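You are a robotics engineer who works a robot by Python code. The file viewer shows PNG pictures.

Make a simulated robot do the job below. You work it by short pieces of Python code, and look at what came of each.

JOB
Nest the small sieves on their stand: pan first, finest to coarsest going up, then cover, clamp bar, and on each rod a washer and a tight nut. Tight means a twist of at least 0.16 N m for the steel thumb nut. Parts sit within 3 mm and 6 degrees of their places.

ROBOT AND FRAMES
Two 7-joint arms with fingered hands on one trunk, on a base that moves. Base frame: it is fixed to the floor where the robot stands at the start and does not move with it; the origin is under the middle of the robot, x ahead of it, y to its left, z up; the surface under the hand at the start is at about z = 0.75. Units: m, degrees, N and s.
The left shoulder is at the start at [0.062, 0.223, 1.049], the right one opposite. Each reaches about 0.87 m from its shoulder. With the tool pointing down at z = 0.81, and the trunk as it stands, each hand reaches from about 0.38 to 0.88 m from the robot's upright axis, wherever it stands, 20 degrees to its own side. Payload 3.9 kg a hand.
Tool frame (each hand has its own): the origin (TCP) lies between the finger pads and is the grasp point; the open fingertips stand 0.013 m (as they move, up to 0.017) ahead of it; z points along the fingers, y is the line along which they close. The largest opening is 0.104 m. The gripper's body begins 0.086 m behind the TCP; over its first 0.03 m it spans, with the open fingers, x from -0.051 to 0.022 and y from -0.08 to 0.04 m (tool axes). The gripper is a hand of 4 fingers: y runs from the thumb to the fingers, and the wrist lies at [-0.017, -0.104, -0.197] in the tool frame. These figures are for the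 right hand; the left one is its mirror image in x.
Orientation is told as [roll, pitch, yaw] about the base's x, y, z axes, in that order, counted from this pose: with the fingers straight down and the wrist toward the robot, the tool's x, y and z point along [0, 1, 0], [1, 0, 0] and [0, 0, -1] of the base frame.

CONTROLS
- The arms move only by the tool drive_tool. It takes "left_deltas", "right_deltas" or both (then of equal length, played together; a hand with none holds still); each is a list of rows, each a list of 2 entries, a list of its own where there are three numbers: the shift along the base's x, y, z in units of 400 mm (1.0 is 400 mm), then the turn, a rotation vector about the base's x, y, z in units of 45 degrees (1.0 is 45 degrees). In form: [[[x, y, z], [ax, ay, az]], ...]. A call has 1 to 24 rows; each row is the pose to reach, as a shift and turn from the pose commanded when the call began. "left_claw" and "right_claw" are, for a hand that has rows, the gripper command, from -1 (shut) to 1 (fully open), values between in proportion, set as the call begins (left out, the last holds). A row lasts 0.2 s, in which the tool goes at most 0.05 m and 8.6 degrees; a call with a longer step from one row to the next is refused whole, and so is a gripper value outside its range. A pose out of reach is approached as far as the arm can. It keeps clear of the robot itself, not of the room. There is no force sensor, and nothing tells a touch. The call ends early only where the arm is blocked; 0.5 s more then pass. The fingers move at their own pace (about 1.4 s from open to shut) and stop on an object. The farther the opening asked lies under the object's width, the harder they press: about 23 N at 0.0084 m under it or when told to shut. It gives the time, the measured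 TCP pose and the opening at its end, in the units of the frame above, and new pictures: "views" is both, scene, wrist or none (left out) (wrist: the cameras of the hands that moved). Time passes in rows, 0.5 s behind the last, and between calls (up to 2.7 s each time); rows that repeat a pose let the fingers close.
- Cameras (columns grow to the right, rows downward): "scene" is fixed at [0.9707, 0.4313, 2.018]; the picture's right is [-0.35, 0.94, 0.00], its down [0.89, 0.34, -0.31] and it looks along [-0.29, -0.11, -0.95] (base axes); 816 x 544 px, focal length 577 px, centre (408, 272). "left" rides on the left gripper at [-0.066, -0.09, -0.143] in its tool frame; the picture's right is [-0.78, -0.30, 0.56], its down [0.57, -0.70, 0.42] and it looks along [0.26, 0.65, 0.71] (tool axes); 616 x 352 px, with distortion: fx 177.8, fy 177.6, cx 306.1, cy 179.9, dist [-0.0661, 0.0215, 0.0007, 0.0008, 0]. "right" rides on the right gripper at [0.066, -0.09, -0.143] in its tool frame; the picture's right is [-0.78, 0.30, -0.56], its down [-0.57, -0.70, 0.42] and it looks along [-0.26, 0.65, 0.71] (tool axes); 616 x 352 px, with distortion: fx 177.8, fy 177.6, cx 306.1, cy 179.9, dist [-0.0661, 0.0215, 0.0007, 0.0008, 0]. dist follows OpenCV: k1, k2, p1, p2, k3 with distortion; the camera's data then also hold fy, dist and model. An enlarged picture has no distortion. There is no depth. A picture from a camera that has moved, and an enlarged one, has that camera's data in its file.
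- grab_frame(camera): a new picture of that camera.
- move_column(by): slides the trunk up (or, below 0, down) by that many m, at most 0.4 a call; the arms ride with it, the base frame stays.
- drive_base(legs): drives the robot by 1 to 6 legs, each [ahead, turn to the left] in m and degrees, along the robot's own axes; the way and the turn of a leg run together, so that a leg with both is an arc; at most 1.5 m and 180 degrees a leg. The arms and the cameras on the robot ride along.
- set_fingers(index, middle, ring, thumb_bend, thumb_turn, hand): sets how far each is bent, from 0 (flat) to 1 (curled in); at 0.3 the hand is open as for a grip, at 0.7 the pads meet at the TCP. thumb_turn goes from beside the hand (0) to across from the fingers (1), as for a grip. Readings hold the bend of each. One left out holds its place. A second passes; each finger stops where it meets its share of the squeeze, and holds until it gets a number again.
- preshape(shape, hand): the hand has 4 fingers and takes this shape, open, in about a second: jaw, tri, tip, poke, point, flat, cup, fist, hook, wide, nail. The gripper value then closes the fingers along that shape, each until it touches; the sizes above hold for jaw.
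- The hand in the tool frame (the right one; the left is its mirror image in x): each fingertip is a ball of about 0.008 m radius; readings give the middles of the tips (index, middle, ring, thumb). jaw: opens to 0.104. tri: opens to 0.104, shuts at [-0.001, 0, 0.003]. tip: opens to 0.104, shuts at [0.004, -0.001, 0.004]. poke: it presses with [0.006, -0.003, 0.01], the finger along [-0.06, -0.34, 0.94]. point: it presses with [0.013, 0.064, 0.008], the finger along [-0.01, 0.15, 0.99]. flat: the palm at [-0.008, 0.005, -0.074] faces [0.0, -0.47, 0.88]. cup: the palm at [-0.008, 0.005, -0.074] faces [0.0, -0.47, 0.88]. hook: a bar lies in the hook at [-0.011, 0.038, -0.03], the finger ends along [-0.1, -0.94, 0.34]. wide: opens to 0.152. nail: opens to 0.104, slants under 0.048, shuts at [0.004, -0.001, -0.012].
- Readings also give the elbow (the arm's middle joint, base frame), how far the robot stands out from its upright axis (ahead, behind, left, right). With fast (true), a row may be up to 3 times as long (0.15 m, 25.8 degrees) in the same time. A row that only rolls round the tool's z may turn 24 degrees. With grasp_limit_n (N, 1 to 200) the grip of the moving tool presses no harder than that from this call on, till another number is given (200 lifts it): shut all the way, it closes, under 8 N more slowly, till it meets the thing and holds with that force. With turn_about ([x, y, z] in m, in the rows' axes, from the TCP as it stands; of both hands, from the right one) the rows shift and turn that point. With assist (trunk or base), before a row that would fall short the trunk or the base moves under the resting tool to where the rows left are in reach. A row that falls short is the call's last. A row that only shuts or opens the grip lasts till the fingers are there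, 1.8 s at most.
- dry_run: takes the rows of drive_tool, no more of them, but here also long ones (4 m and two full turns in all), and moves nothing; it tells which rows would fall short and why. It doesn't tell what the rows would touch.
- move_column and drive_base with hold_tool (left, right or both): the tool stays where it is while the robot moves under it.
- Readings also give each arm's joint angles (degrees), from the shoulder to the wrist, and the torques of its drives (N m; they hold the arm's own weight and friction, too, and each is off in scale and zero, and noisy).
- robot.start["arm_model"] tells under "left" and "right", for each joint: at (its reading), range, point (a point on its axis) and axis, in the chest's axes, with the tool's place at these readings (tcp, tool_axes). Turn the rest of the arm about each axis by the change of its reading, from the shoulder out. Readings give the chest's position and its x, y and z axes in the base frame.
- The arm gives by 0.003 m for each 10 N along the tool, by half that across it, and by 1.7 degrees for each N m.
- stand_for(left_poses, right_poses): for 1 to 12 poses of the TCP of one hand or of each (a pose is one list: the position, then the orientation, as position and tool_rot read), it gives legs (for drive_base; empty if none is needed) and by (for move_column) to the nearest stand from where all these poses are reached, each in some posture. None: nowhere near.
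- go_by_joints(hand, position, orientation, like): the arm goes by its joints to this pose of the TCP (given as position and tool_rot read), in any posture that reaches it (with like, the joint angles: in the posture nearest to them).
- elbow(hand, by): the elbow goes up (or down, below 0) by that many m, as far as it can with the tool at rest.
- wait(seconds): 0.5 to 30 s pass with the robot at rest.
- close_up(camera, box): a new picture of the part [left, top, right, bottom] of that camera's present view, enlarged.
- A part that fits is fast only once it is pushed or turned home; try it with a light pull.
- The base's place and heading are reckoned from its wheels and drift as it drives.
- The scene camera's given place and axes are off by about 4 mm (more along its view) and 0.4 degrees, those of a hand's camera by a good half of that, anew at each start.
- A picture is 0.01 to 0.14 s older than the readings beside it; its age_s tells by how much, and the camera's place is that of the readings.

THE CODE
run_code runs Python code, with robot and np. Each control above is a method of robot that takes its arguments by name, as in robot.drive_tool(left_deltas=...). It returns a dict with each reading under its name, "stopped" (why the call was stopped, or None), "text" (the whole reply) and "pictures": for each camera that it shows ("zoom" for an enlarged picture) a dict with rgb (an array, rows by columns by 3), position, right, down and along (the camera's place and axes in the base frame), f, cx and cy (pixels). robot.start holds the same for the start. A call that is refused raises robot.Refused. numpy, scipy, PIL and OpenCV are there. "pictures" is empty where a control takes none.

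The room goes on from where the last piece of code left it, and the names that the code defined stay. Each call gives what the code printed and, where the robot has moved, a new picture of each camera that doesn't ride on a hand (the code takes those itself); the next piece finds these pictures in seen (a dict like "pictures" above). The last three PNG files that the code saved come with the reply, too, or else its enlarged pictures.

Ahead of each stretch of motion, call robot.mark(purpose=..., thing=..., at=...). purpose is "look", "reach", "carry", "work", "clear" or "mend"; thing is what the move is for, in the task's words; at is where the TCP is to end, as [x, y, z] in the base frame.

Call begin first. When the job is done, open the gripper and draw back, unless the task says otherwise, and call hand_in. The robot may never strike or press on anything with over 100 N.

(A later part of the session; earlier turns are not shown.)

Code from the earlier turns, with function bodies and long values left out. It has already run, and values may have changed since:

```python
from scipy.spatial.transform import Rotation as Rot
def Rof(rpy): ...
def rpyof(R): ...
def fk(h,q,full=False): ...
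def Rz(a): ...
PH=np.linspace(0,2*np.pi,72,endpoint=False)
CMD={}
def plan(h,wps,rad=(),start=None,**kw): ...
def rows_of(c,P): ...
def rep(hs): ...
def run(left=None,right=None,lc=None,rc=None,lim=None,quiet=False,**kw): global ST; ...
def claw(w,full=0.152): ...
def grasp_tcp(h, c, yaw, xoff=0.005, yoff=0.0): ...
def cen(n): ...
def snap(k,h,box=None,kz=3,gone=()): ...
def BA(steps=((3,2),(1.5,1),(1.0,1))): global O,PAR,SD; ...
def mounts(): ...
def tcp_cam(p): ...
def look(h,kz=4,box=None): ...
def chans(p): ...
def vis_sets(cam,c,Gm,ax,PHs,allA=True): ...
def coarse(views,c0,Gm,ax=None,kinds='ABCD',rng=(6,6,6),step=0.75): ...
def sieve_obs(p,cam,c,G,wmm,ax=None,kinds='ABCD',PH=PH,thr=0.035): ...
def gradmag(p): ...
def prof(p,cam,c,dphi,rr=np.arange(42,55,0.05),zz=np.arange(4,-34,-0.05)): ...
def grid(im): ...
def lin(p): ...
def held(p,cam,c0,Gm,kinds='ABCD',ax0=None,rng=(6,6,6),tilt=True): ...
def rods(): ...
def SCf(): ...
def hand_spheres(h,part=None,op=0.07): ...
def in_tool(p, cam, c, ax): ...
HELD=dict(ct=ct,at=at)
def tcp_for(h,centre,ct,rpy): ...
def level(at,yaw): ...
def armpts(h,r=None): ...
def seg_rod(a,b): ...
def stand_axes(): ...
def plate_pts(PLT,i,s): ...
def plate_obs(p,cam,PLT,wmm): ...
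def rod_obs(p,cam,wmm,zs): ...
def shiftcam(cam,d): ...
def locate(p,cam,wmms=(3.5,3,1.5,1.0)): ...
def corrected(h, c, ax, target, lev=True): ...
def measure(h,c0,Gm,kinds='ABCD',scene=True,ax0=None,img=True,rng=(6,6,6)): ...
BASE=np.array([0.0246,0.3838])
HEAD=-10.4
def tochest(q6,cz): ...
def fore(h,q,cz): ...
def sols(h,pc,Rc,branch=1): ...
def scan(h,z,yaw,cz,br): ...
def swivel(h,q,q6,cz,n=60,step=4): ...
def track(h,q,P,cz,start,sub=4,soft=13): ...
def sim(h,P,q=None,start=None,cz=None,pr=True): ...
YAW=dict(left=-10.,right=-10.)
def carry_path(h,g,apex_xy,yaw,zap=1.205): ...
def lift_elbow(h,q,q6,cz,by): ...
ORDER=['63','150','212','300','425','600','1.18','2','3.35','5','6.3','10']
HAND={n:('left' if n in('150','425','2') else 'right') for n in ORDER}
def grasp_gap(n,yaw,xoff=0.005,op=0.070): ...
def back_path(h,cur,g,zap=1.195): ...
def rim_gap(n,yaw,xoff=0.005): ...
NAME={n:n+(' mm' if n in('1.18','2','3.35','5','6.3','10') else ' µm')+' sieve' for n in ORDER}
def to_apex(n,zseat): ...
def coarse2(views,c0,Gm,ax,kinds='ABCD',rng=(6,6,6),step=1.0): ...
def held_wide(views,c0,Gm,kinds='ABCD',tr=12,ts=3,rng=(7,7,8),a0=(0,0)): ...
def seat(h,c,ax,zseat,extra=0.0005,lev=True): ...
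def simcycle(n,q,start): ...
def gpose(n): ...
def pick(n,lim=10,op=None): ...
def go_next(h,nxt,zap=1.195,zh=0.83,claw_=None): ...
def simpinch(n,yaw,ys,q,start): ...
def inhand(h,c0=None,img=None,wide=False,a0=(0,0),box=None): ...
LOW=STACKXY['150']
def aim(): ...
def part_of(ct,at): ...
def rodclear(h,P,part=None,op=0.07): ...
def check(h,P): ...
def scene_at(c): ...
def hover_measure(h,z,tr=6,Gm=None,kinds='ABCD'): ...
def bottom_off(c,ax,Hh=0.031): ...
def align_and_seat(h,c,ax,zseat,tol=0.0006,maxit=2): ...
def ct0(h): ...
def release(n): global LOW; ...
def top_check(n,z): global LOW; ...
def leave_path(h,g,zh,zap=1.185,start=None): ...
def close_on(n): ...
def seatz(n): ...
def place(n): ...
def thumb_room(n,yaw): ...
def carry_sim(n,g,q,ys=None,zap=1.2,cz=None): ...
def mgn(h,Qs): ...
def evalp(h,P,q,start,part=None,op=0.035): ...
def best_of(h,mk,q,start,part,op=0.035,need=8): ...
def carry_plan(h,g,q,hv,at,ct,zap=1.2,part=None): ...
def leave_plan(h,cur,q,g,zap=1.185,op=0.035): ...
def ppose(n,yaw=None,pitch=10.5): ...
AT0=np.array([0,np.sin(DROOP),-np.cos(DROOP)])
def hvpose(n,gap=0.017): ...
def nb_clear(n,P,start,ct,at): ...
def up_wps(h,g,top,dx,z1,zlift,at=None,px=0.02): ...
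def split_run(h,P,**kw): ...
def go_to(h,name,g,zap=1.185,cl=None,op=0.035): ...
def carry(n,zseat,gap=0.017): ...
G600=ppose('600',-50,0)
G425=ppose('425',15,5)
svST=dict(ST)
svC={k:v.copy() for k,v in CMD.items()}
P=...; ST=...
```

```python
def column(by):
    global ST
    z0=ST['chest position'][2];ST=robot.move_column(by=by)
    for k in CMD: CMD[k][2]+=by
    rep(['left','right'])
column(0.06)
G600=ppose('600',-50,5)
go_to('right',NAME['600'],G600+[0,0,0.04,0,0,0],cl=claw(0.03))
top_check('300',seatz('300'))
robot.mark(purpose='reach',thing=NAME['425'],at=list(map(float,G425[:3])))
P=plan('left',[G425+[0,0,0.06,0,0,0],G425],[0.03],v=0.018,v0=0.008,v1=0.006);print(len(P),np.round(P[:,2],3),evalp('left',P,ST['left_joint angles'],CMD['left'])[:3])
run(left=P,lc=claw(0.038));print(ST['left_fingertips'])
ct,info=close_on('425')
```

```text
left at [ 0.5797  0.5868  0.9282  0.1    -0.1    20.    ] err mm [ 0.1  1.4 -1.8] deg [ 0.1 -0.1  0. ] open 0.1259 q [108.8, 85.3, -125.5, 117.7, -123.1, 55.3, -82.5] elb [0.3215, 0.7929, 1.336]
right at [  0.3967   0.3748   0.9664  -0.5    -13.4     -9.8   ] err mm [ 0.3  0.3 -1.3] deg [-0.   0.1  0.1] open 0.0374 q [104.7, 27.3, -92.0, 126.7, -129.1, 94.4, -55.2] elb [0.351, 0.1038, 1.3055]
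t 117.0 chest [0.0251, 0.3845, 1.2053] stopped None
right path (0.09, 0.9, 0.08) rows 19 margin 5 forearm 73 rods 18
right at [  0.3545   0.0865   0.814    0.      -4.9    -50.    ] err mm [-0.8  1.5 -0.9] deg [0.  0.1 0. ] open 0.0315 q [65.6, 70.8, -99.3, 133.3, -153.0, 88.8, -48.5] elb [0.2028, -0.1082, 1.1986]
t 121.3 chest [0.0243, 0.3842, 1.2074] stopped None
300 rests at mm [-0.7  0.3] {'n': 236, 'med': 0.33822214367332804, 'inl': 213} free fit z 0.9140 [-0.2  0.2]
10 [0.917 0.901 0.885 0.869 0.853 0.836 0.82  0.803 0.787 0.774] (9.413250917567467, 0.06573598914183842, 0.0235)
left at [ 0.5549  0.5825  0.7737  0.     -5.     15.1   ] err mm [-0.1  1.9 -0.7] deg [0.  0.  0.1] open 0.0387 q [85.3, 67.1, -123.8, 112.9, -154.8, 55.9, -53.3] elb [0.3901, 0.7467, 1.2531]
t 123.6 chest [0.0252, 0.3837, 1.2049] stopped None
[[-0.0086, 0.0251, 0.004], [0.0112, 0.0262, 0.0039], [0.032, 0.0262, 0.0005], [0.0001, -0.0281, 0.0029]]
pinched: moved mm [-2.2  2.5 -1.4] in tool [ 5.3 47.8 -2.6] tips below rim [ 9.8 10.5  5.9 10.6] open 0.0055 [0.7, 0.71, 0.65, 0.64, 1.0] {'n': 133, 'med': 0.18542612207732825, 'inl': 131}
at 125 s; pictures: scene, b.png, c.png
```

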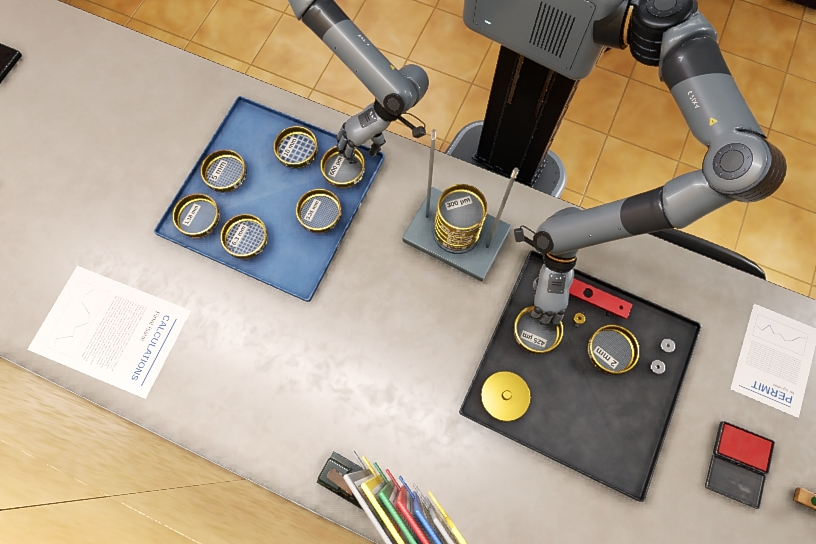

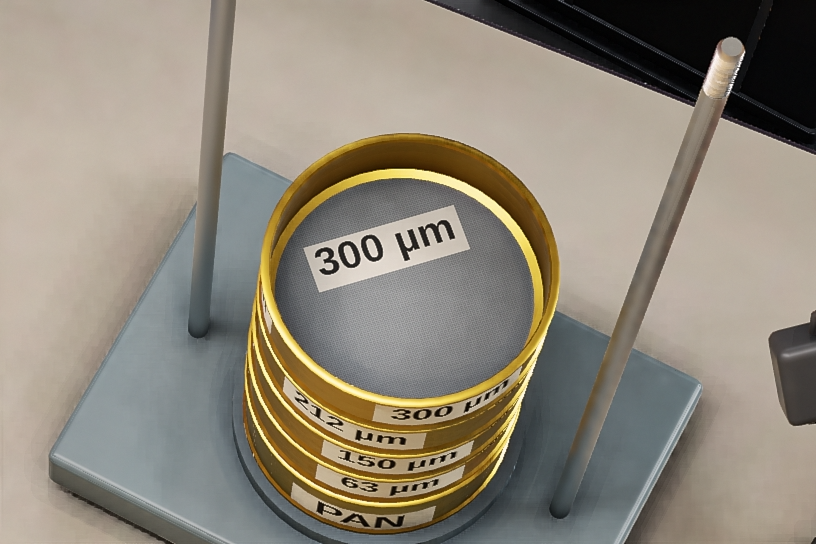

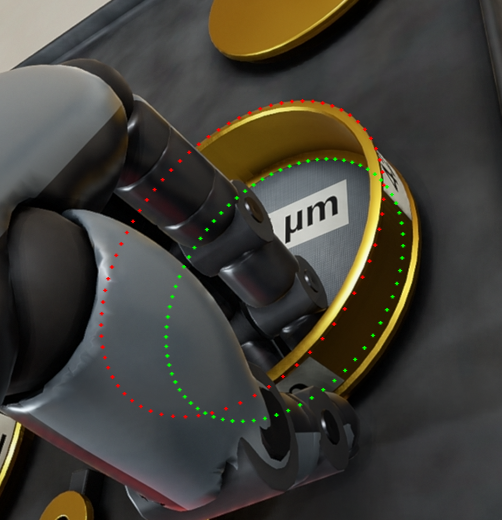

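```python
def world_spheres(h,q6,q=None,op=0.03):
    S=hand_spheres(h,None,op);X=np.c_[np.array(q6[:3])+S[:,:3]@Rof(q6[3:]).T,S[:,3]]
    if q is not None:
        cz=ST['chest position'][2];x,R,P,A=fk(h,q,True);Rb=Rz(HEAD);P=P@Rb.T+np.r_[BASE,cz];A=A@Rb.T;w=P[4]+A[4]*((P[5]-P[4])@A[4])
        X=np.vstack([X,np.c_[np.linspace(w,P[4],8),np.full(8,0.042)]])
    return X
def hands_gap(L_,R_): return float((np.linalg.norm(L_[:,None,:3]-R_[None,:,:3],axis=2)-L_[:,None,3]-R_[None,:,3]).min())
for ys in(12,5,0):
    YAW['left']=ys;hv=hvpose('425',0);P,Qs,_=carry_plan('left',CMD['left'],ST['left_joint angles'],hv,AT0,ct0('left'))
    print(ys,[round(1000*hands_gap(world_spheres('left',hv,Qs[-1]),world_spheres('right',g,ST['right_joint angles']))) for g in(CMD['right'],G600)],mgn('left',Qs[-1:]))
```

```text
left path (0.13, 0.9, 0.1) rows 26 margin 10 forearm 65 rods 16
12 [8, 21] 20(j4)
left path (0.13, 0.9, 0.1) rows 25 margin 9 forearm 65 rods 16
5 [23, 43] 15(j4)
left path (0.13, 0.9, 0.1) rows 25 margin 6 forearm 65 rods 16
0 [36, 58] 12(j4)
at 125 s; pictures: none, as the robot has not moved
```

```python
YAW['left']=4
HELD['ct']=np.array([0.006,0.049,0.002])
c,ax,ok=place('425')
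```

```text
left path (0.13, 0.9, 0.1) rows 24 margin 9 forearm 65 rods 16
neighbours 65
left at [  0.3973   0.3485   0.945    0.1    -12.1      3.9   ] err mm [ 0.6  1.8 -3.4] deg [ 0.1 -0.1 -0.1] open 0.0018 q [126.9, 25.9, -113.4, 131.0, -114.8, 77.9, -31.0] elb [0.3772, 0.5056, 1.3994]
t 130.7 chest [0.0252, 0.3834, 1.2052] stopped None
{'d_mm': [-2.9, -0.8, 1.0], 'd_deg': [0.02, -0.09, -0.15], 'rods': [('L', 7), ('R', 53)], 'plate': [(0, 9), (2, 19)], 'med': 0.23}
off mm [0.9 4.1] z 0.9517 tilt [2.2 1.6] in tool [ 8.6 48.   3.2] [ 1.6 14.3] tips below rim [10.9 11.   6.  13.2] {'n': 308, 'med': 0.2895602862511937, 'inl': 277}
skirt off aim mm [0.  3.1] tilt 2.7
{'d_mm': [-1.2, 0.2, 0.9], 'd_deg': [0.07, -0.08, -0.07], 'rods': [('L', 3), ('R', 54)], 'plate': [(0, 9), (2, 19)], 'med': 0.22}
off mm [-0.7  0.7] z 0.9514 tilt [ 0.  -0.4] in tool [10.4 49.6  3.2] [ 1.2 14.1] tips below rim [11.1 11.2  6.4 13.3] {'n': 309, 'med': 0.32340193412247537, 'inl': 277}
skirt off aim mm [-0.4  0.9]
left at [  0.3958   0.3434   0.9327   1.3    -14.3      3.6   ] err mm [-0.3  1.2 -1.3] deg [ 0.2  0.  -0.2] open 0.0016 q [125.3, 20.6, -113.7, 128.6, -115.6, 80.9, -28.4] elb [0.3784, 0.4776, 1.3827]
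t 132.5 chest [0.0247, 0.3823, 1.2051] stopped None
torque change [-0.8 -0.7 -0.4  0.3 -0.1 -0.   0. ]
{'d_mm': [-2.1, -1.8, 1.6], 'd_deg': [-0.03, -0.15, -0.08], 'rods': [('R', 51)], 'plate': [(0, 9), (2, 19)], 'med': 0.21}
off mm [-1.7  0.2] z 0.9405 tilt [-0.2 -0.1] in tool [ 8.2 48.7  2. ] [ 1.2 13.9] tips below rim [11.9 12.1  5.9 14.1] {'n': 258, 'med': 0.2761641330736696, 'inl': 223}
seated
at 132 s; pictures: scene, a.png
```

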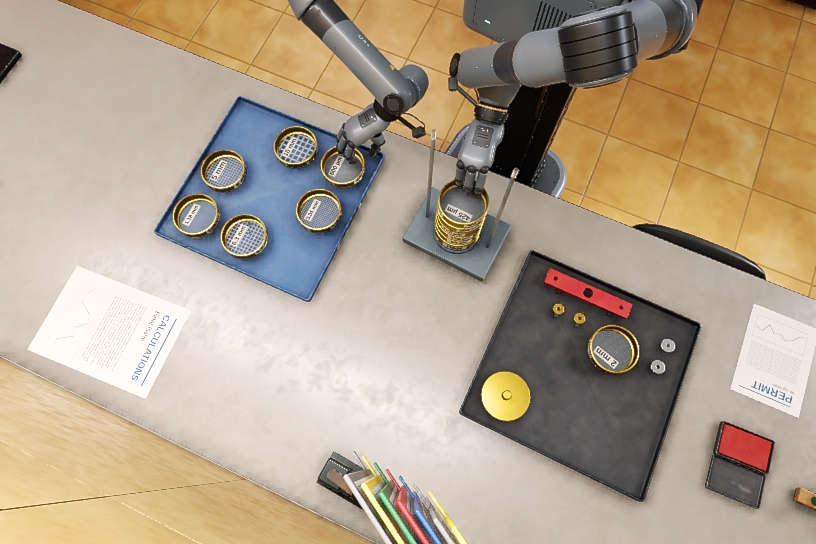

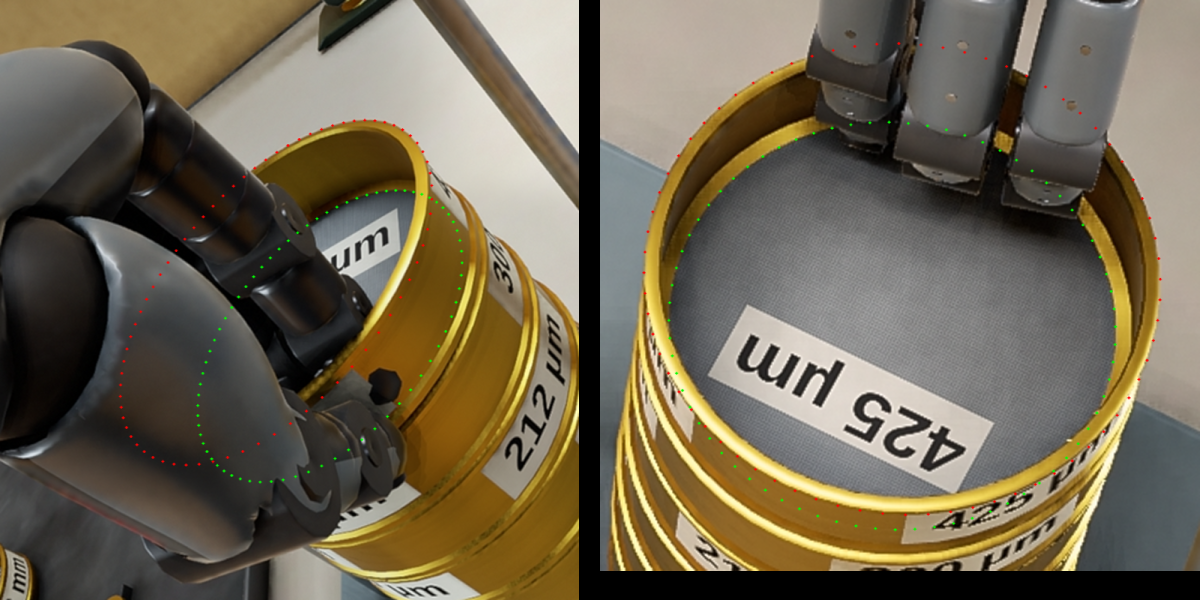

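```python
DROOP=np.radians(13.3);AT0=np.array([0,np.sin(DROOP),-np.cos(DROOP)])
def ct0(h): return np.array([0.008 if h=='left' else -0.008,0.050,0.003])
for y,pt in((40,10.5),(40,5),(40,0),(60,10.5),(75,10.5)):
    g=ppose('2',y,pt);print(y,pt,np.round(g[:3]+Rof(g[3:])@np.array([0,-0.024,0.003]),3),end=' ')
    P,Qs,_=leave_plan('left',CMD['left'],ST['left_joint angles'],g);print(mgn('left',Qs),Qs[-1].round(0),end=' ');P,Qs,_=carry_plan('left',g,Qs[-1],hvpose('2'),AT0,ct0('left'))
```

```text
40 10.5 [0.53  0.714 0.767] left path (0.13, 0.9, 0.1) rows 23 margin 9 forearm 113 rods 22
9(j4) [  86.   75. -133.  110. -153.   61.  -39.] left path (0.09, 0.9, 0.08) rows 23 margin 8 forearm 131 rods 17
40 5 [0.53  0.713 0.769] left path (0.09, 0.9, 0.08) rows 22 margin 8 forearm 113 rods 28
8(j4) [  87.   78. -132.  108. -147.   54.  -46.] left path (0.09, 0.9, 0.08) rows 23 margin 8 forearm 131 rods 17
40 0 [0.529 0.713 0.772] left path (0.09, 0.9, 0.08) rows 22 margin 9 forearm 113 rods 28
9(j4) [  88.   80. -132.  105. -141.   48.  -54.] left path (0.09, 0.9, 0.08) rows 23 margin 8 forearm 131 rods 17
60 10.5 [0.551 0.699 0.767] left path (0.09, 0.9, 0.08) rows 22 margin 9 forearm 112 rods 28
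9(j4) [  87.   65. -131.   99. -132.   67.  -35.] left path (0.09, 0.9, 0.08) rows 23 margin 9 forearm 110 rods 17
75 10.5 [0.569 0.693 0.767] left path (0.09, 0.9, 0.08) rows 22 margin 9 forearm 109 rods 27
9(j4) [  86.   60. -129.   89. -117.   71.  -34.] left path (0.05, 0.92, 0.06) rows 23 margin 8 forearm 97 rods 16
at 132 s; pictures: none, as the robot has not moved
```

```python
G2=ppose('2',40,5)
release('425')
go_to('left',NAME['2'],G2+[0,0,0.045,0,0,0],cl=claw(0.03))
top_check('425',seatz('425'))
robot.mark(purpose='reach',thing=NAME['600'],at=list(map(float,G600[:3])))
run(right=plan('right',[G600],v=0.02,v0=0.008,v1=0.006))
ct,info=close_on('600')
```

```text
left path (0.09, 0.9, 0.08) rows 21 margin 8 forearm 113 rods 27
left at [ 0.5476  0.7296  0.818  -0.2    -5.1    39.9   ] err mm [-0.3  1.  -1.4] deg [-0.2 -0.1 -0.1] open 0.0308 q [86.3, 89.4, -124.1, 113.5, -145.1, 56.5, -57.5] elb [0.3078, 0.8181, 1.2795]
t 138.7 chest [0.0247, 0.3847, 1.2065] stopped None
425 rests at mm [-1.3  0.3] {'n': 220, 'med': 0.37949970890378926, 'inl': 215} free fit z 0.9370 [-0.1  0.2]
right at [  0.3544   0.0877   0.7747   0.      -4.8    -50.    ] err mm [-0.9  2.7 -0.2] deg [0.  0.2 0. ] open 0.0315 q [61.7, 66.0, -100.9, 127.7, -157.2, 87.4, -46.4] elb [0.2149, -0.1006, 1.1714]
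t 139.8 chest [0.0243, 0.3831, 1.2055] stopped None
pinched: moved mm [-4.  -1.1 -2. ] in tool [-11.9  50.7  -3. ] tips below rim [10.1 10.7  6.9 11.1] open 0.0 [0.7, 0.71, 0.69, 0.7, 1.0] {'n': 122, 'med': 0.16628108637510802, 'inl': 121}
at 142 s; pictures: scene, b.png, c.png
```

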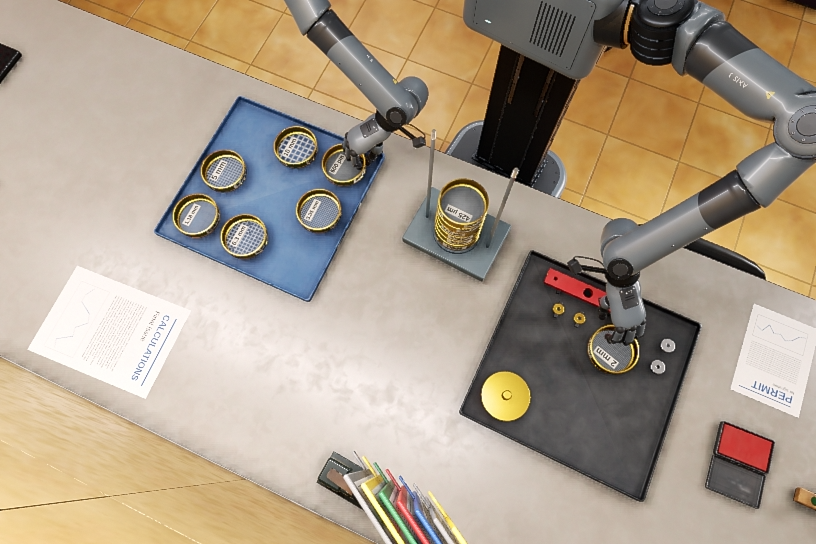

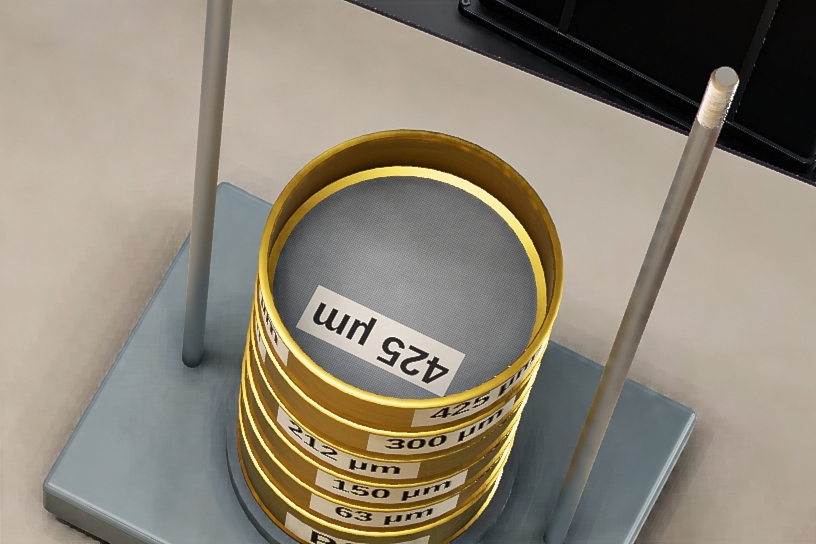

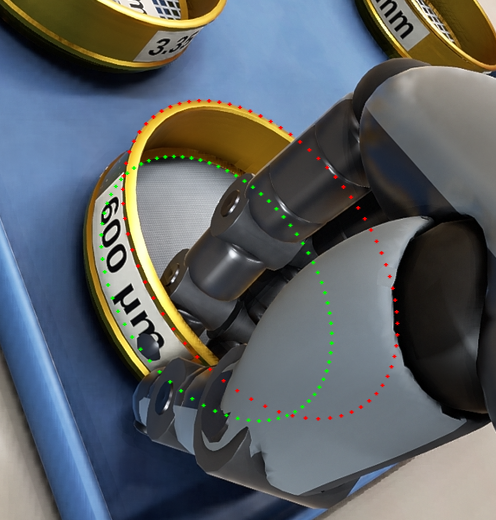

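```python
def aim():
    d=SCf()-LOW;n=np.linalg.norm(d);return LOW+d*min(1,0.0006/max(n,1e-9))
HELD['ct']=np.array([ct[0]-0.0005,0.0505,0.003])
c,ax,ok=place('600')
```

```text
right path (0.09, 0.9, 0.08) rows 23 margin 6 forearm 64 rods 17
neighbours 25
right at [  0.3961   0.3796   0.9702   0.1    -13.2    -10.    ] err mm [-1.   2.7 -1.8] deg [0.1 0.1 0. ] open 0.0 q [105.2, 27.2, -91.4, 126.4, -128.4, 93.9, -55.0] elb [0.35, 0.1058, 1.3112]
t 147.0 chest [0.0254, 0.3836, 1.2041] stopped None
{'d_mm': [-0.7, -1.0, 0.4], 'd_deg': [0.03, 0.05, -0.11], 'rods': [('L', 63), ('R', 14)], 'plate': [(0, 8), (2, 29), (3, 19)], 'med': 0.13}
off mm [-2.   2.9] z 0.9776 tilt [-1.  -0.7] in tool [-13.   49.9   2.3] [-0.7 12.3] tips below rim [10.4 11.2  4.9 11.9] {'n': 297, 'med': 0.30027837775412813, 'inl': 255}
skirt off aim mm [-0.7  3.1] tilt 1.2
{'d_mm': [-0.1, -0.5, 0.3], 'd_deg': [0.04, -0.05, -0.04], 'rods': [('L', 62), ('R', 13)], 'plate': [(0, 8), (2, 29), (3, 19)], 'med': 0.13}
off mm [-1.6 -0.7] z 0.9773 tilt [0. 0.] in tool [-12.3  50.5   2.1] [-0.8 12.2] tips below rim [10.7 11.5  5.1 12.2] {'n': 295, 'med': 0.2868432781051593, 'inl': 264}
skirt off aim mm [-0.9 -0.9]
right at [  0.3983   0.3738   0.9574  -0.9    -12.4     -9.9   ] err mm [-0.9 -1.2  0.9] deg [-0.1  0.1 -0.1] open 0.0 q [104.3, 27.0, -93.1, 125.6, -129.2, 92.8, -55.5] elb [0.3511, 0.1054, 1.3016]
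t 148.9 chest [0.0252, 0.3837, 1.2041] stopped None
torque change [ 0.6 -0.  -0.2  0.2  0.1  0.1  0. ]
{'d_mm': [-1.1, -0.4, 0.6], 'd_deg': [0.11, -0.01, -0.12], 'rods': [('L', 59), ('R', 13)], 'plate': [(0, 8), (2, 28), (3, 19)], 'med': 0.13}
off mm [-1.  -0.9] z 0.9676 tilt [-3.8  0.7] in tool [-11.7  48.9  -1.6] [-0.9  8.5] tips below rim [11.4 11.9  5.8 11.8] {'n': 271, 'med': 0.2464201869751677, 'inl': 258}
NOT SEATED
at 149 s; pictures: scene, a.png
```

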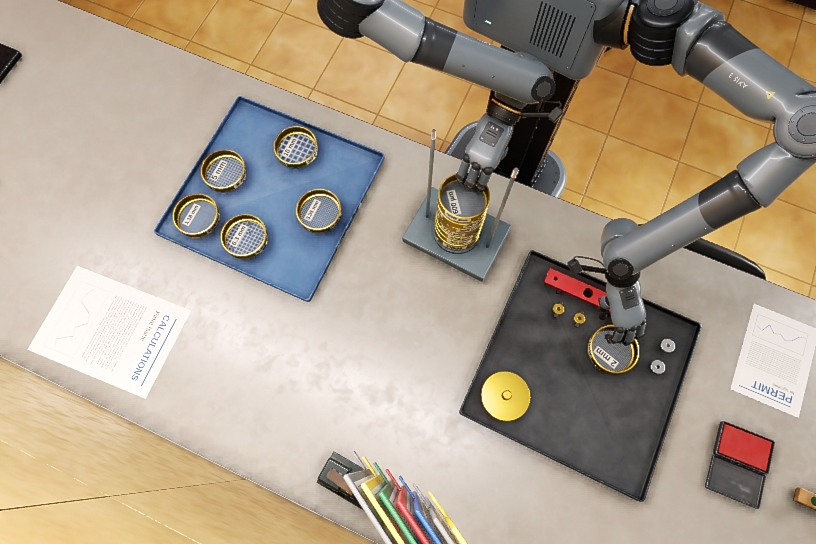

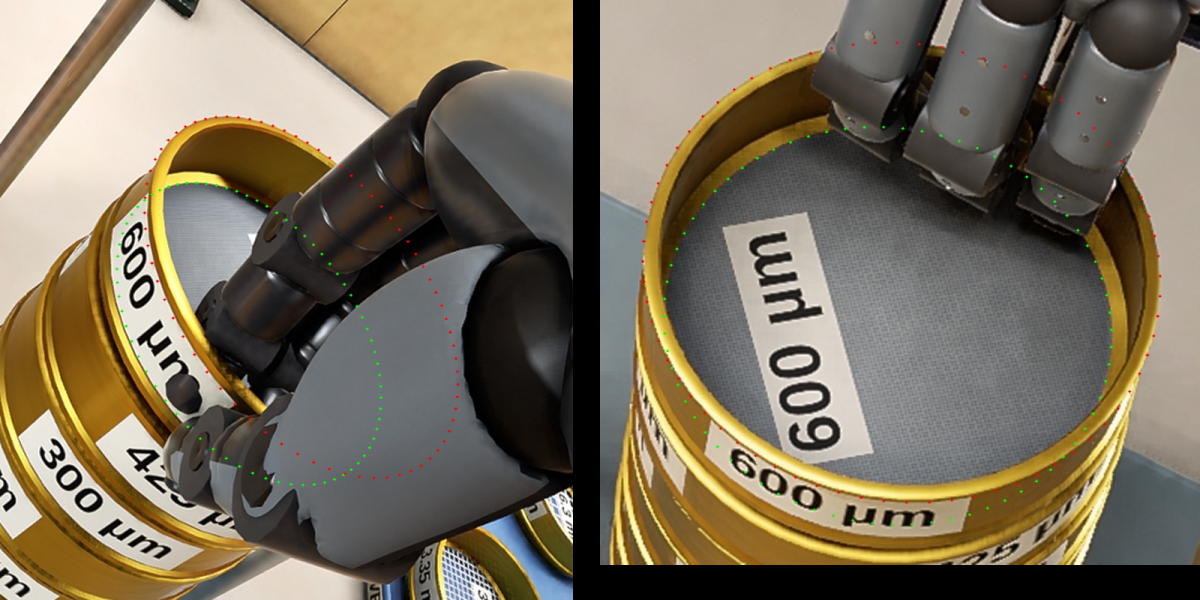

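```python
robot.mark(purpose='mend',thing=NAME['600'],at=list(map(float,CMD['right'][:3])))
a=CMD['right'].copy();a[:3]+=[-0.002,0.0012,0.0]
run(right=[(CMD['right']+a)/2,a])
c,ax,info=hover_measure('right',seatz('600')+0.001,tr=3)
```

```text
right at [  0.3955   0.3759   0.956   -0.8    -12.3    -10.    ] err mm [-1.7 -0.3 -0.5] deg [ 0.   0.2 -0.2] open 0.0 q [104.2, 26.4, -93.1, 125.4, -129.2, 93.1, -55.2] elb [0.3528, 0.1088, 1.3026]
t 149.6 chest [0.0253, 0.3835, 1.2041] stopped None
{'d_mm': [-0.4, 0.6, 0.2], 'd_deg': [0.07, 0.01, -0.13], 'rods': [('L', 59), ('R', 14)], 'plate': [(0, 8), (2, 26), (3, 20)], 'med': 0.11}
off mm [-1.9  0.4] z 0.9644 tilt [-1.6  0. ] in tool [-11.2  49.5   1. ] [-1.1 10.8] tips below rim [10.6 11.2  4.8 11.6] {'n': 256, 'med': 0.1872790864569977, 'inl': 237}
at 150 s; pictures: scene, a.png
```

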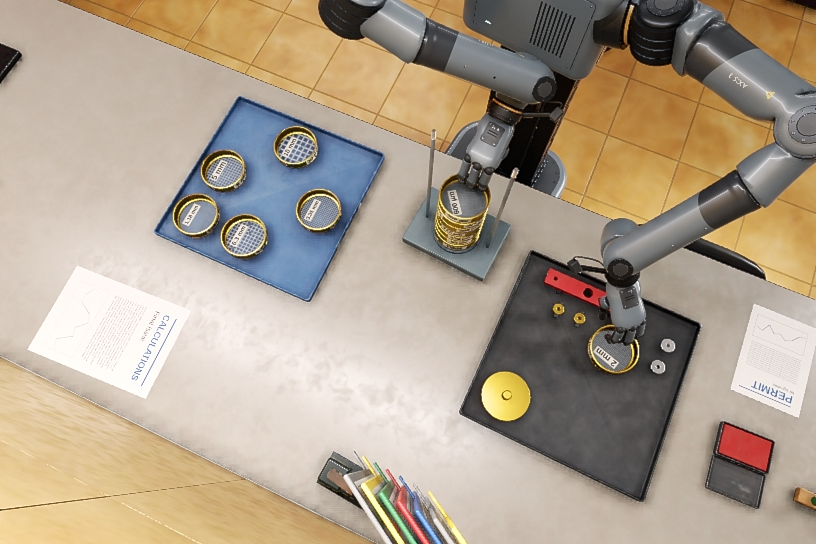

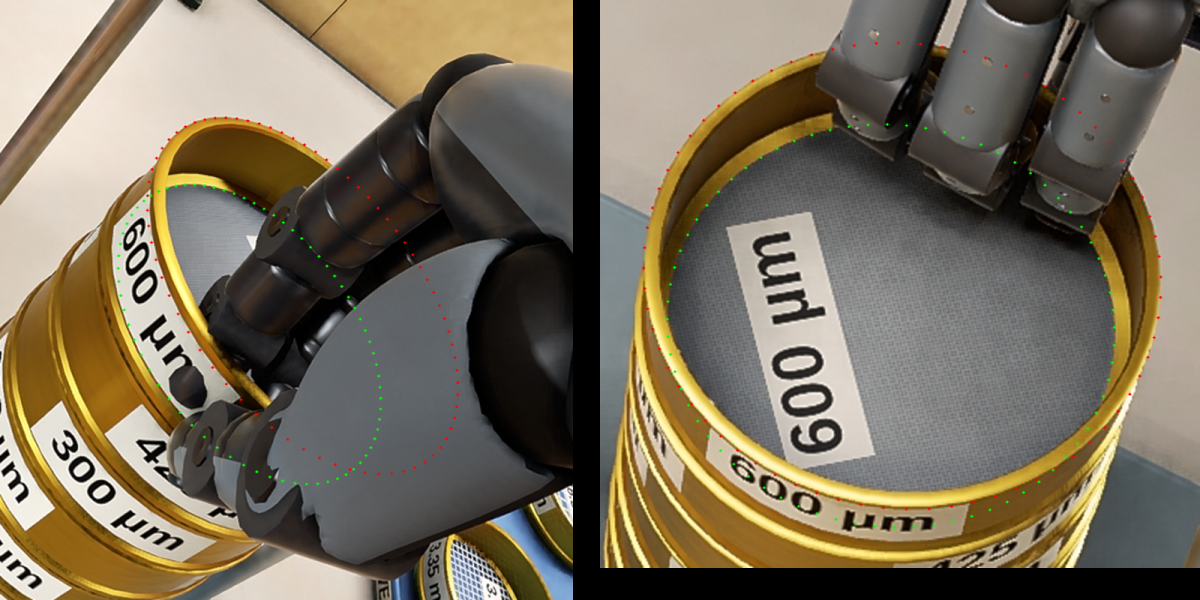

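```python
def finish(n):
    h=HAND[n];release(n);c,ax,info=hover_measure(h,seatz(n),tr=3)
    assert abs(c[2]-seatz(n))<0.0016 and np.abs(np.degrees(ax[:2,2])).max()<0.9,'not flat'
finish('600')
go_to('right',NAME['1.18'],ppose('1.18',-45,12),cl=claw(0.034))
top_check('600',seatz('600'))
ct,info=close_on('1.18')
```

```text
{'d_mm': [-0.4, 0.7, 0.0], 'd_deg': [0.06, -0.02, -0.14], 'rods': [('L', 58)], 'plate': [(0, 8), (2, 29), (3, 17)], 'med': 0.12}
off mm [-1.6  0.2] z 0.9636 tilt [ 0.2 -0.2] in tool [-11.5  49.7   2.5] [-1.  12.6] tips below rim [ 6.8  6.7  2.4 16.1] {'n': 274, 'med': 0.4374182052436377, 'inl': 247}
right path (0, 0.89, 0.06) rows 23 margin 10 forearm 97 rods 27
right at [  0.594   -0.1869   0.7742   0.     -12.     -44.9   ] err mm [ 1.   1.4 -0.3] deg [0.  0.  0.1] open 0.0306 q [61.1, 64.4, -91.0, 64.5, -143.4, 36.0, -88.6] elb [0.2226, -0.0965, 1.171]
t 156.3 chest [0.025, 0.3835, 1.2042] stopped None
600 rests at mm [-1.4  0.3] {'n': 231, 'med': 0.3553692999201152, 'inl': 221} free fit z 0.9612 [-0.1  0.2]
pinched: moved mm [-0.6  0.2 -0.8] in tool [-9.3 50.6  1.6] tips below rim [12.1 10.4  7.8 12.9] open 0.0005 [0.7, 0.71, 0.68, 0.68, 1.0] {'n': 113, 'med': 0.19091921670904655, 'inl': 107}
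at 158 s; pictures: scene, a.png, b.png, c.png
```

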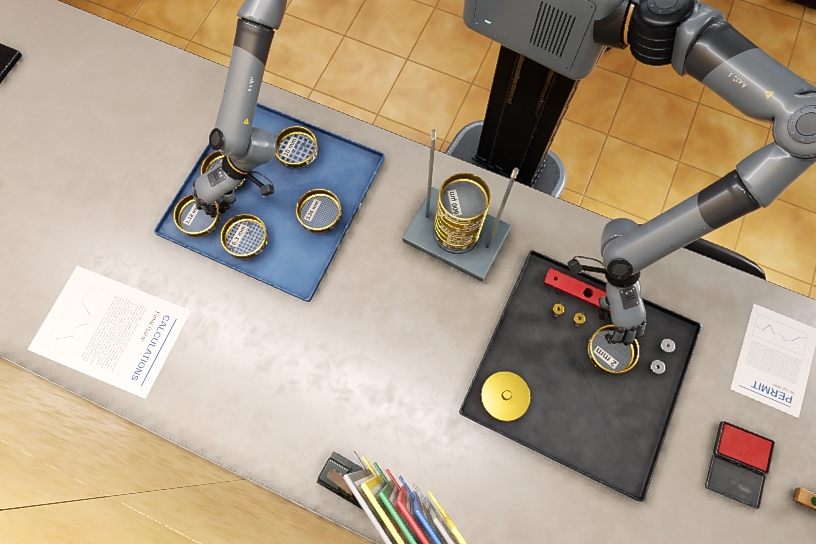

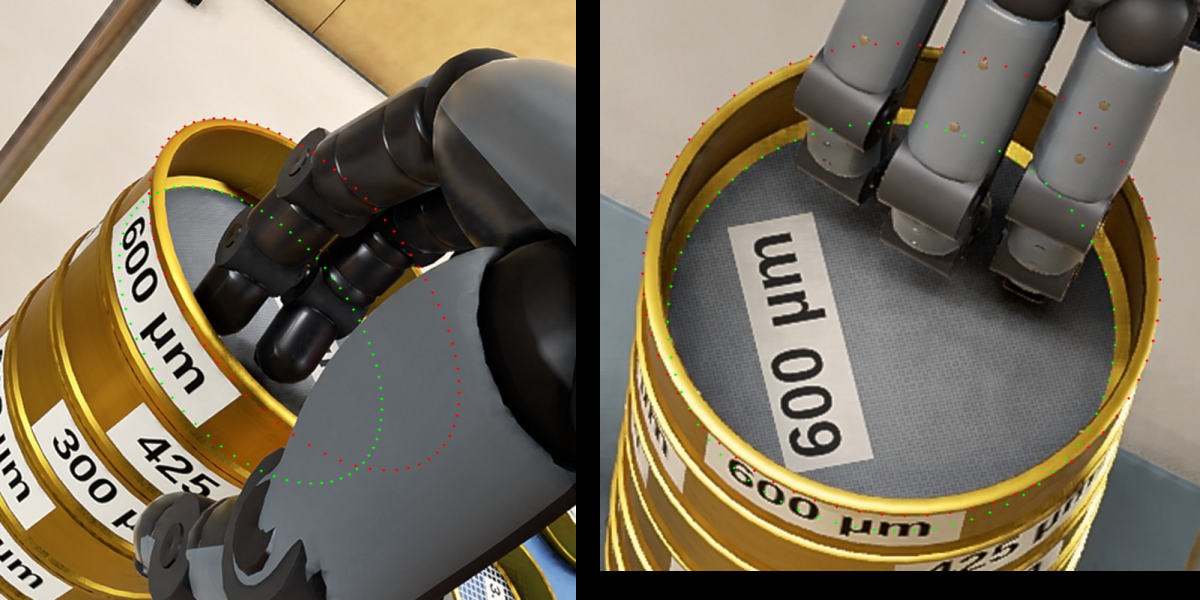

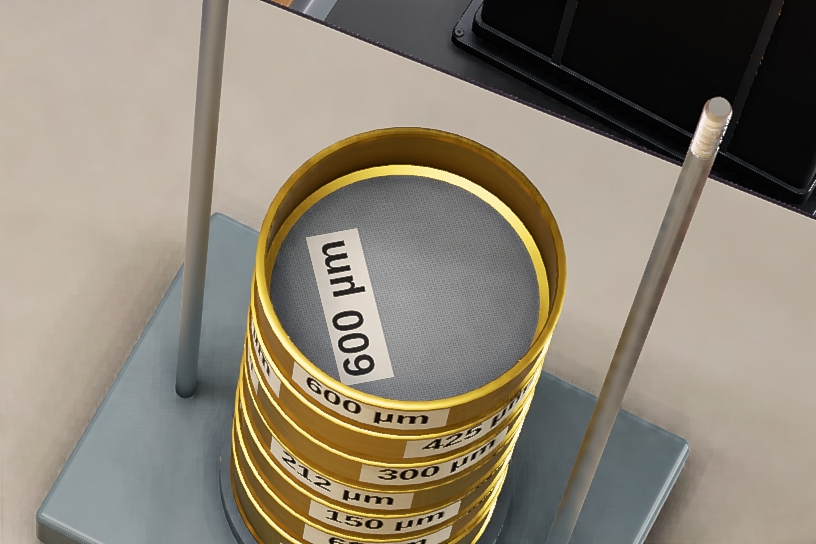

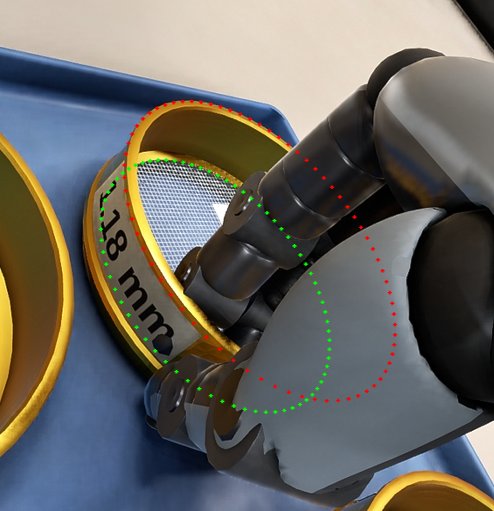

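```python
def pose_for(h,c,ax,target,tax):
    a=ax[:,2];v=np.cross(a,tax);s=np.linalg.norm(v);Rc=Rot.from_rotvec(v/s*np.arcsin(s)).as_matrix() if s>1e-9 else np.eye(3)
    tcp=np.array(ST[h+'_position']);new=np.array(target)+Rc@(tcp-c)
    return np.r_[CMD[h][:3]+new-tcp,rpyof(Rc@Rof(CMD[h][3:]))]
def hook_in(h,c,ax,z):
    f=np.array([np.cos(np.radians(CMD[h][5])),np.sin(np.radians(CMD[h][5])),0]);A=np.r_[aim(),0];rows=[]
    for hc,th,b in((14.5,3.5,-2.2),(12,4.5,-2.2),(9.8,4.5,-2.0),(9.3,4.5,0.2),(6,3,0.3),(2.8,1.4,0.1),(0,0,0)):
        t=np.radians(th);tax=f*np.sin(t)+[0,0,np.cos(t)];rows.append(pose_for(h,c,ax,A+f*(b/1000+0.031*np.sin(t))+[0,0,z+hc/1000],tax))
    tq=np.array(ST[h+'_joint torques']);run(**{h:np.array(rows)});print('torque change',np.round(np.array(ST[h+'_joint torques'])-tq,1))
    return hover_measure(h,z,tr=3)
def place(n):
    h=HAND[n];z=seatz(n);c,ax,info=carry(n,z,gap=0.018)
    assert info['inl']>200 and np.abs(c[:2]-SCf()).max()<0.008 and c[2]>z+0.0105,'look'
    c,ax,info=hook_in(h,c,ax,z)
    ok=abs(c[2]-z)<0.0018 and np.abs(np.degrees(ax[:2,2])).max()<1.5;print('seated' if ok else 'NOT SEATED');return c,ax,ok
HELD['ct']=np.array([ct[0]-0.001,0.0505,0.003])
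c,ax,ok=place('1.18')
```

```text
right path (0, 0.89, 0.06) rows 25 margin 10 forearm 112 rods 17
neighbours 24
right at [  0.3949   0.375    0.9932  -0.2    -13.2    -10.1   ] err mm [-1.8  0.1 -3.8] deg [-0.2  0.1 -0.1] open 0.0002 q [107.4, 30.2, -88.8, 127.8, -124.8, 94.1, -57.1] elb [0.3433, 0.1, 1.3232]
t 164.1 chest [0.0253, 0.3841, 1.2045] stopped None
{'d_mm': [-0.3, 0.2, -0.8], 'd_deg': [0.09, -0.03, -0.01], 'rods': [('L', 65), ('R', 19)], 'plate': [(0, 8), (2, 31), (3, 21)], 'med': 0.14}
off mm [-3.6  2.7] z 1.0027 tilt [0.4 1.8] in tool [-8.1 49.2  3.3] [ 1.6 13.2] tips below rim [12.  10.3  7.5 12. ] {'n': 293, 'med': 0.2923372276868693, 'inl': 261}
right at [  0.398    0.373    0.9819   1.7    -13.2    -10.5   ] err mm [-1.6  0.4 -0.4] deg [-0.1  0.2 -0.1] open 0.0002 q [105.8, 30.6, -90.5, 128.4, -127.9, 92.6, -55.2] elb [0.346, 0.0932, 1.3168]
t 165.8 chest [0.0253, 0.3842, 1.2045] stopped None
torque change [-0.4  0.1 -0.2 -0.3 -0.  -0.1 -0. ]
{'d_mm': [0.1, -0.4, -0.3], 'd_deg': [0.12, -0.03, -0.07], 'rods': [('L', 64), ('R', 17)], 'plate': [(0, 7), (2, 31), (3, 21)], 'med': 0.11}
off mm [-0.5  0.5] z 0.9905 tilt [-0.6 -0.3] in tool [-8.7 49.1  2.2] [ 1.2 12.5] tips below rim [10.6 10.8  6.9 12.9] {'n': 257, 'med': 0.24702903438091037, 'inl': 237}
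NOT SEATED
at 166 s; pictures: scene, a.png
```

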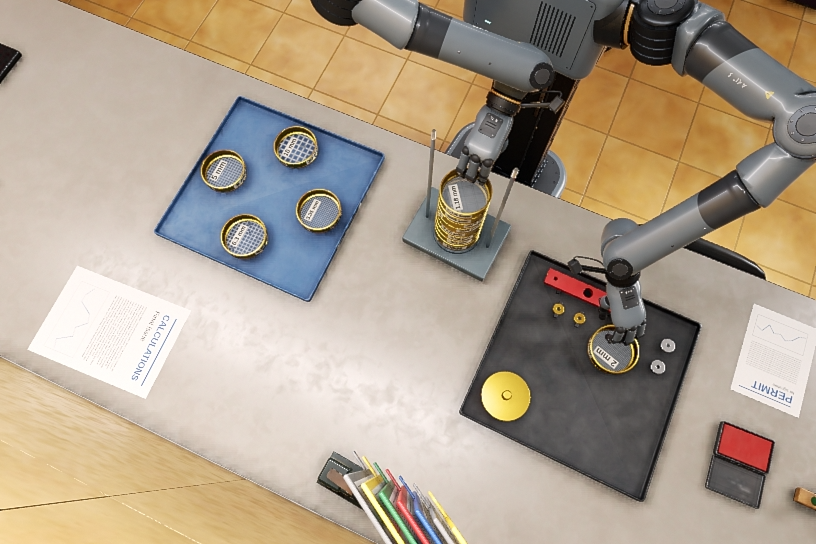

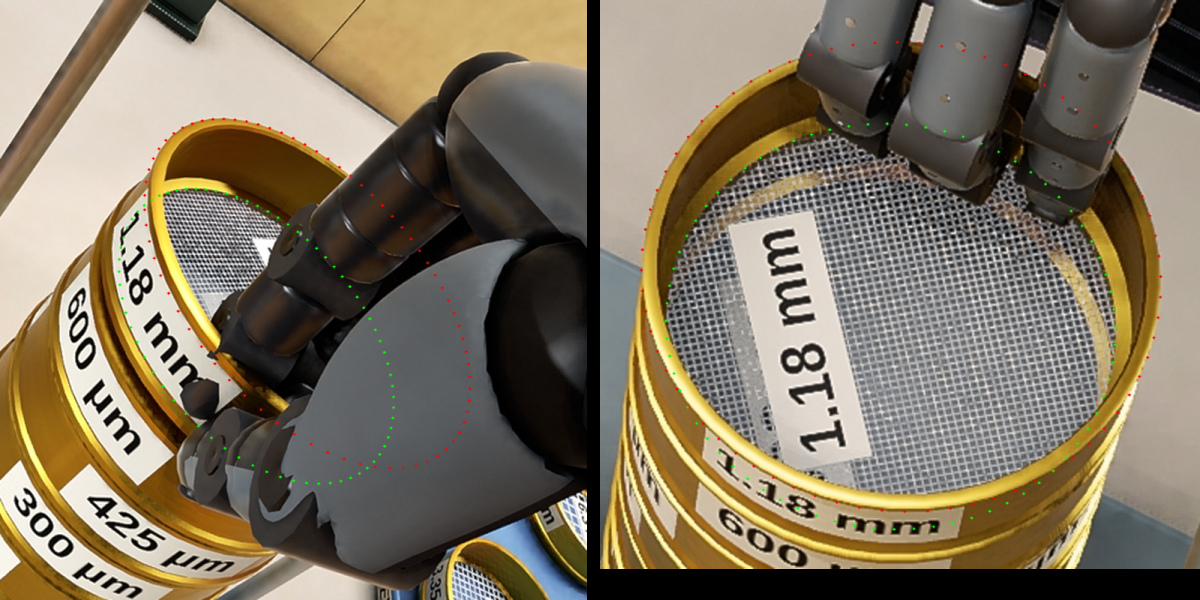

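```python
a=CMD['right'].copy();a[2]-=0.003;run(right=[a],quiet=True)
finish('1.18')
G335=ppose('3.35',-40,8);print(thumb_room('3.35',-40))
go_to('right',NAME['3.35'],G335+[0,0,0.04,0,0,0],cl=claw(0.03))
top_check('1.18',seatz('1.18'))
robot.mark(purpose='reach',thing=NAME['2'],at=list(map(float,G2[:3])))
run(left=plan('left',[G2],v=0.02,v0=0.008,v1=0.006))
ct,info=close_on('2')
```

```text
{'d_mm': [-0.9, 0.4, -0.2], 'd_deg': [-0.03, -0.08, -0.03], 'rods': [('L', 61), ('R', 5)], 'plate': [(0, 7), (2, 31), (3, 19)], 'med': 0.11}
off mm [-0.7 -1. ] z 0.9876 tilt [ 0.1 -0.2] in tool [-8.3 48.6  1.1] [ 1.6 13.2] tips below rim [ 7.8  8.3  4.7 18.2] {'n': 274, 'med': 0.5562380032751792, 'inl': 245}
(7, 99)
right path (0, 1.0, 0.06) rows 18 margin 9 forearm 100 rods 24
right at [  0.4803   0.0721   0.8144  -0.1     -7.9    -40.    ] err mm [ 3.7 -0.1 -0.3] deg [-0.1  0.1  0. ] open 0.0297 q [68.7, 66.5, -94.4, 115.4, -151.6, 74.6, -65.6] elb [0.2245, -0.0952, 1.2026]
t 172.4 chest [0.025, 0.3833, 1.2042] stopped None
1.18 rests at mm [-0.5 -0.9] {'n': 234, 'med': 0.425499494651971, 'inl': 223} free fit z 0.9855 [-0.1  0.2]
left at [ 0.5469  0.728   0.7714 -0.2    -5.3    39.8   ] err mm [-1.  -0.6 -3. ] deg [-0.2 -0.3 -0.2] open 0.0309 q [80.9, 81.5, -124.7, 108.3, -149.1, 55.3, -49.5] elb [0.3393, 0.8037, 1.2556]
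t 173.4 chest [0.0245, 0.383, 1.2046] stopped None
pinched: moved mm [-1.3  1.2 -1.9] in tool [ 7.4 47.6 -2.6] tips below rim [10.8  9.7  6.1 11.2] open 0.0041 [0.7, 0.71, 0.67, 0.65, 1.0] {'n': 130, 'med': 0.1954666556820837, 'inl': 128}
at 175 s; pictures: scene, a.png, b.png, c.png
```

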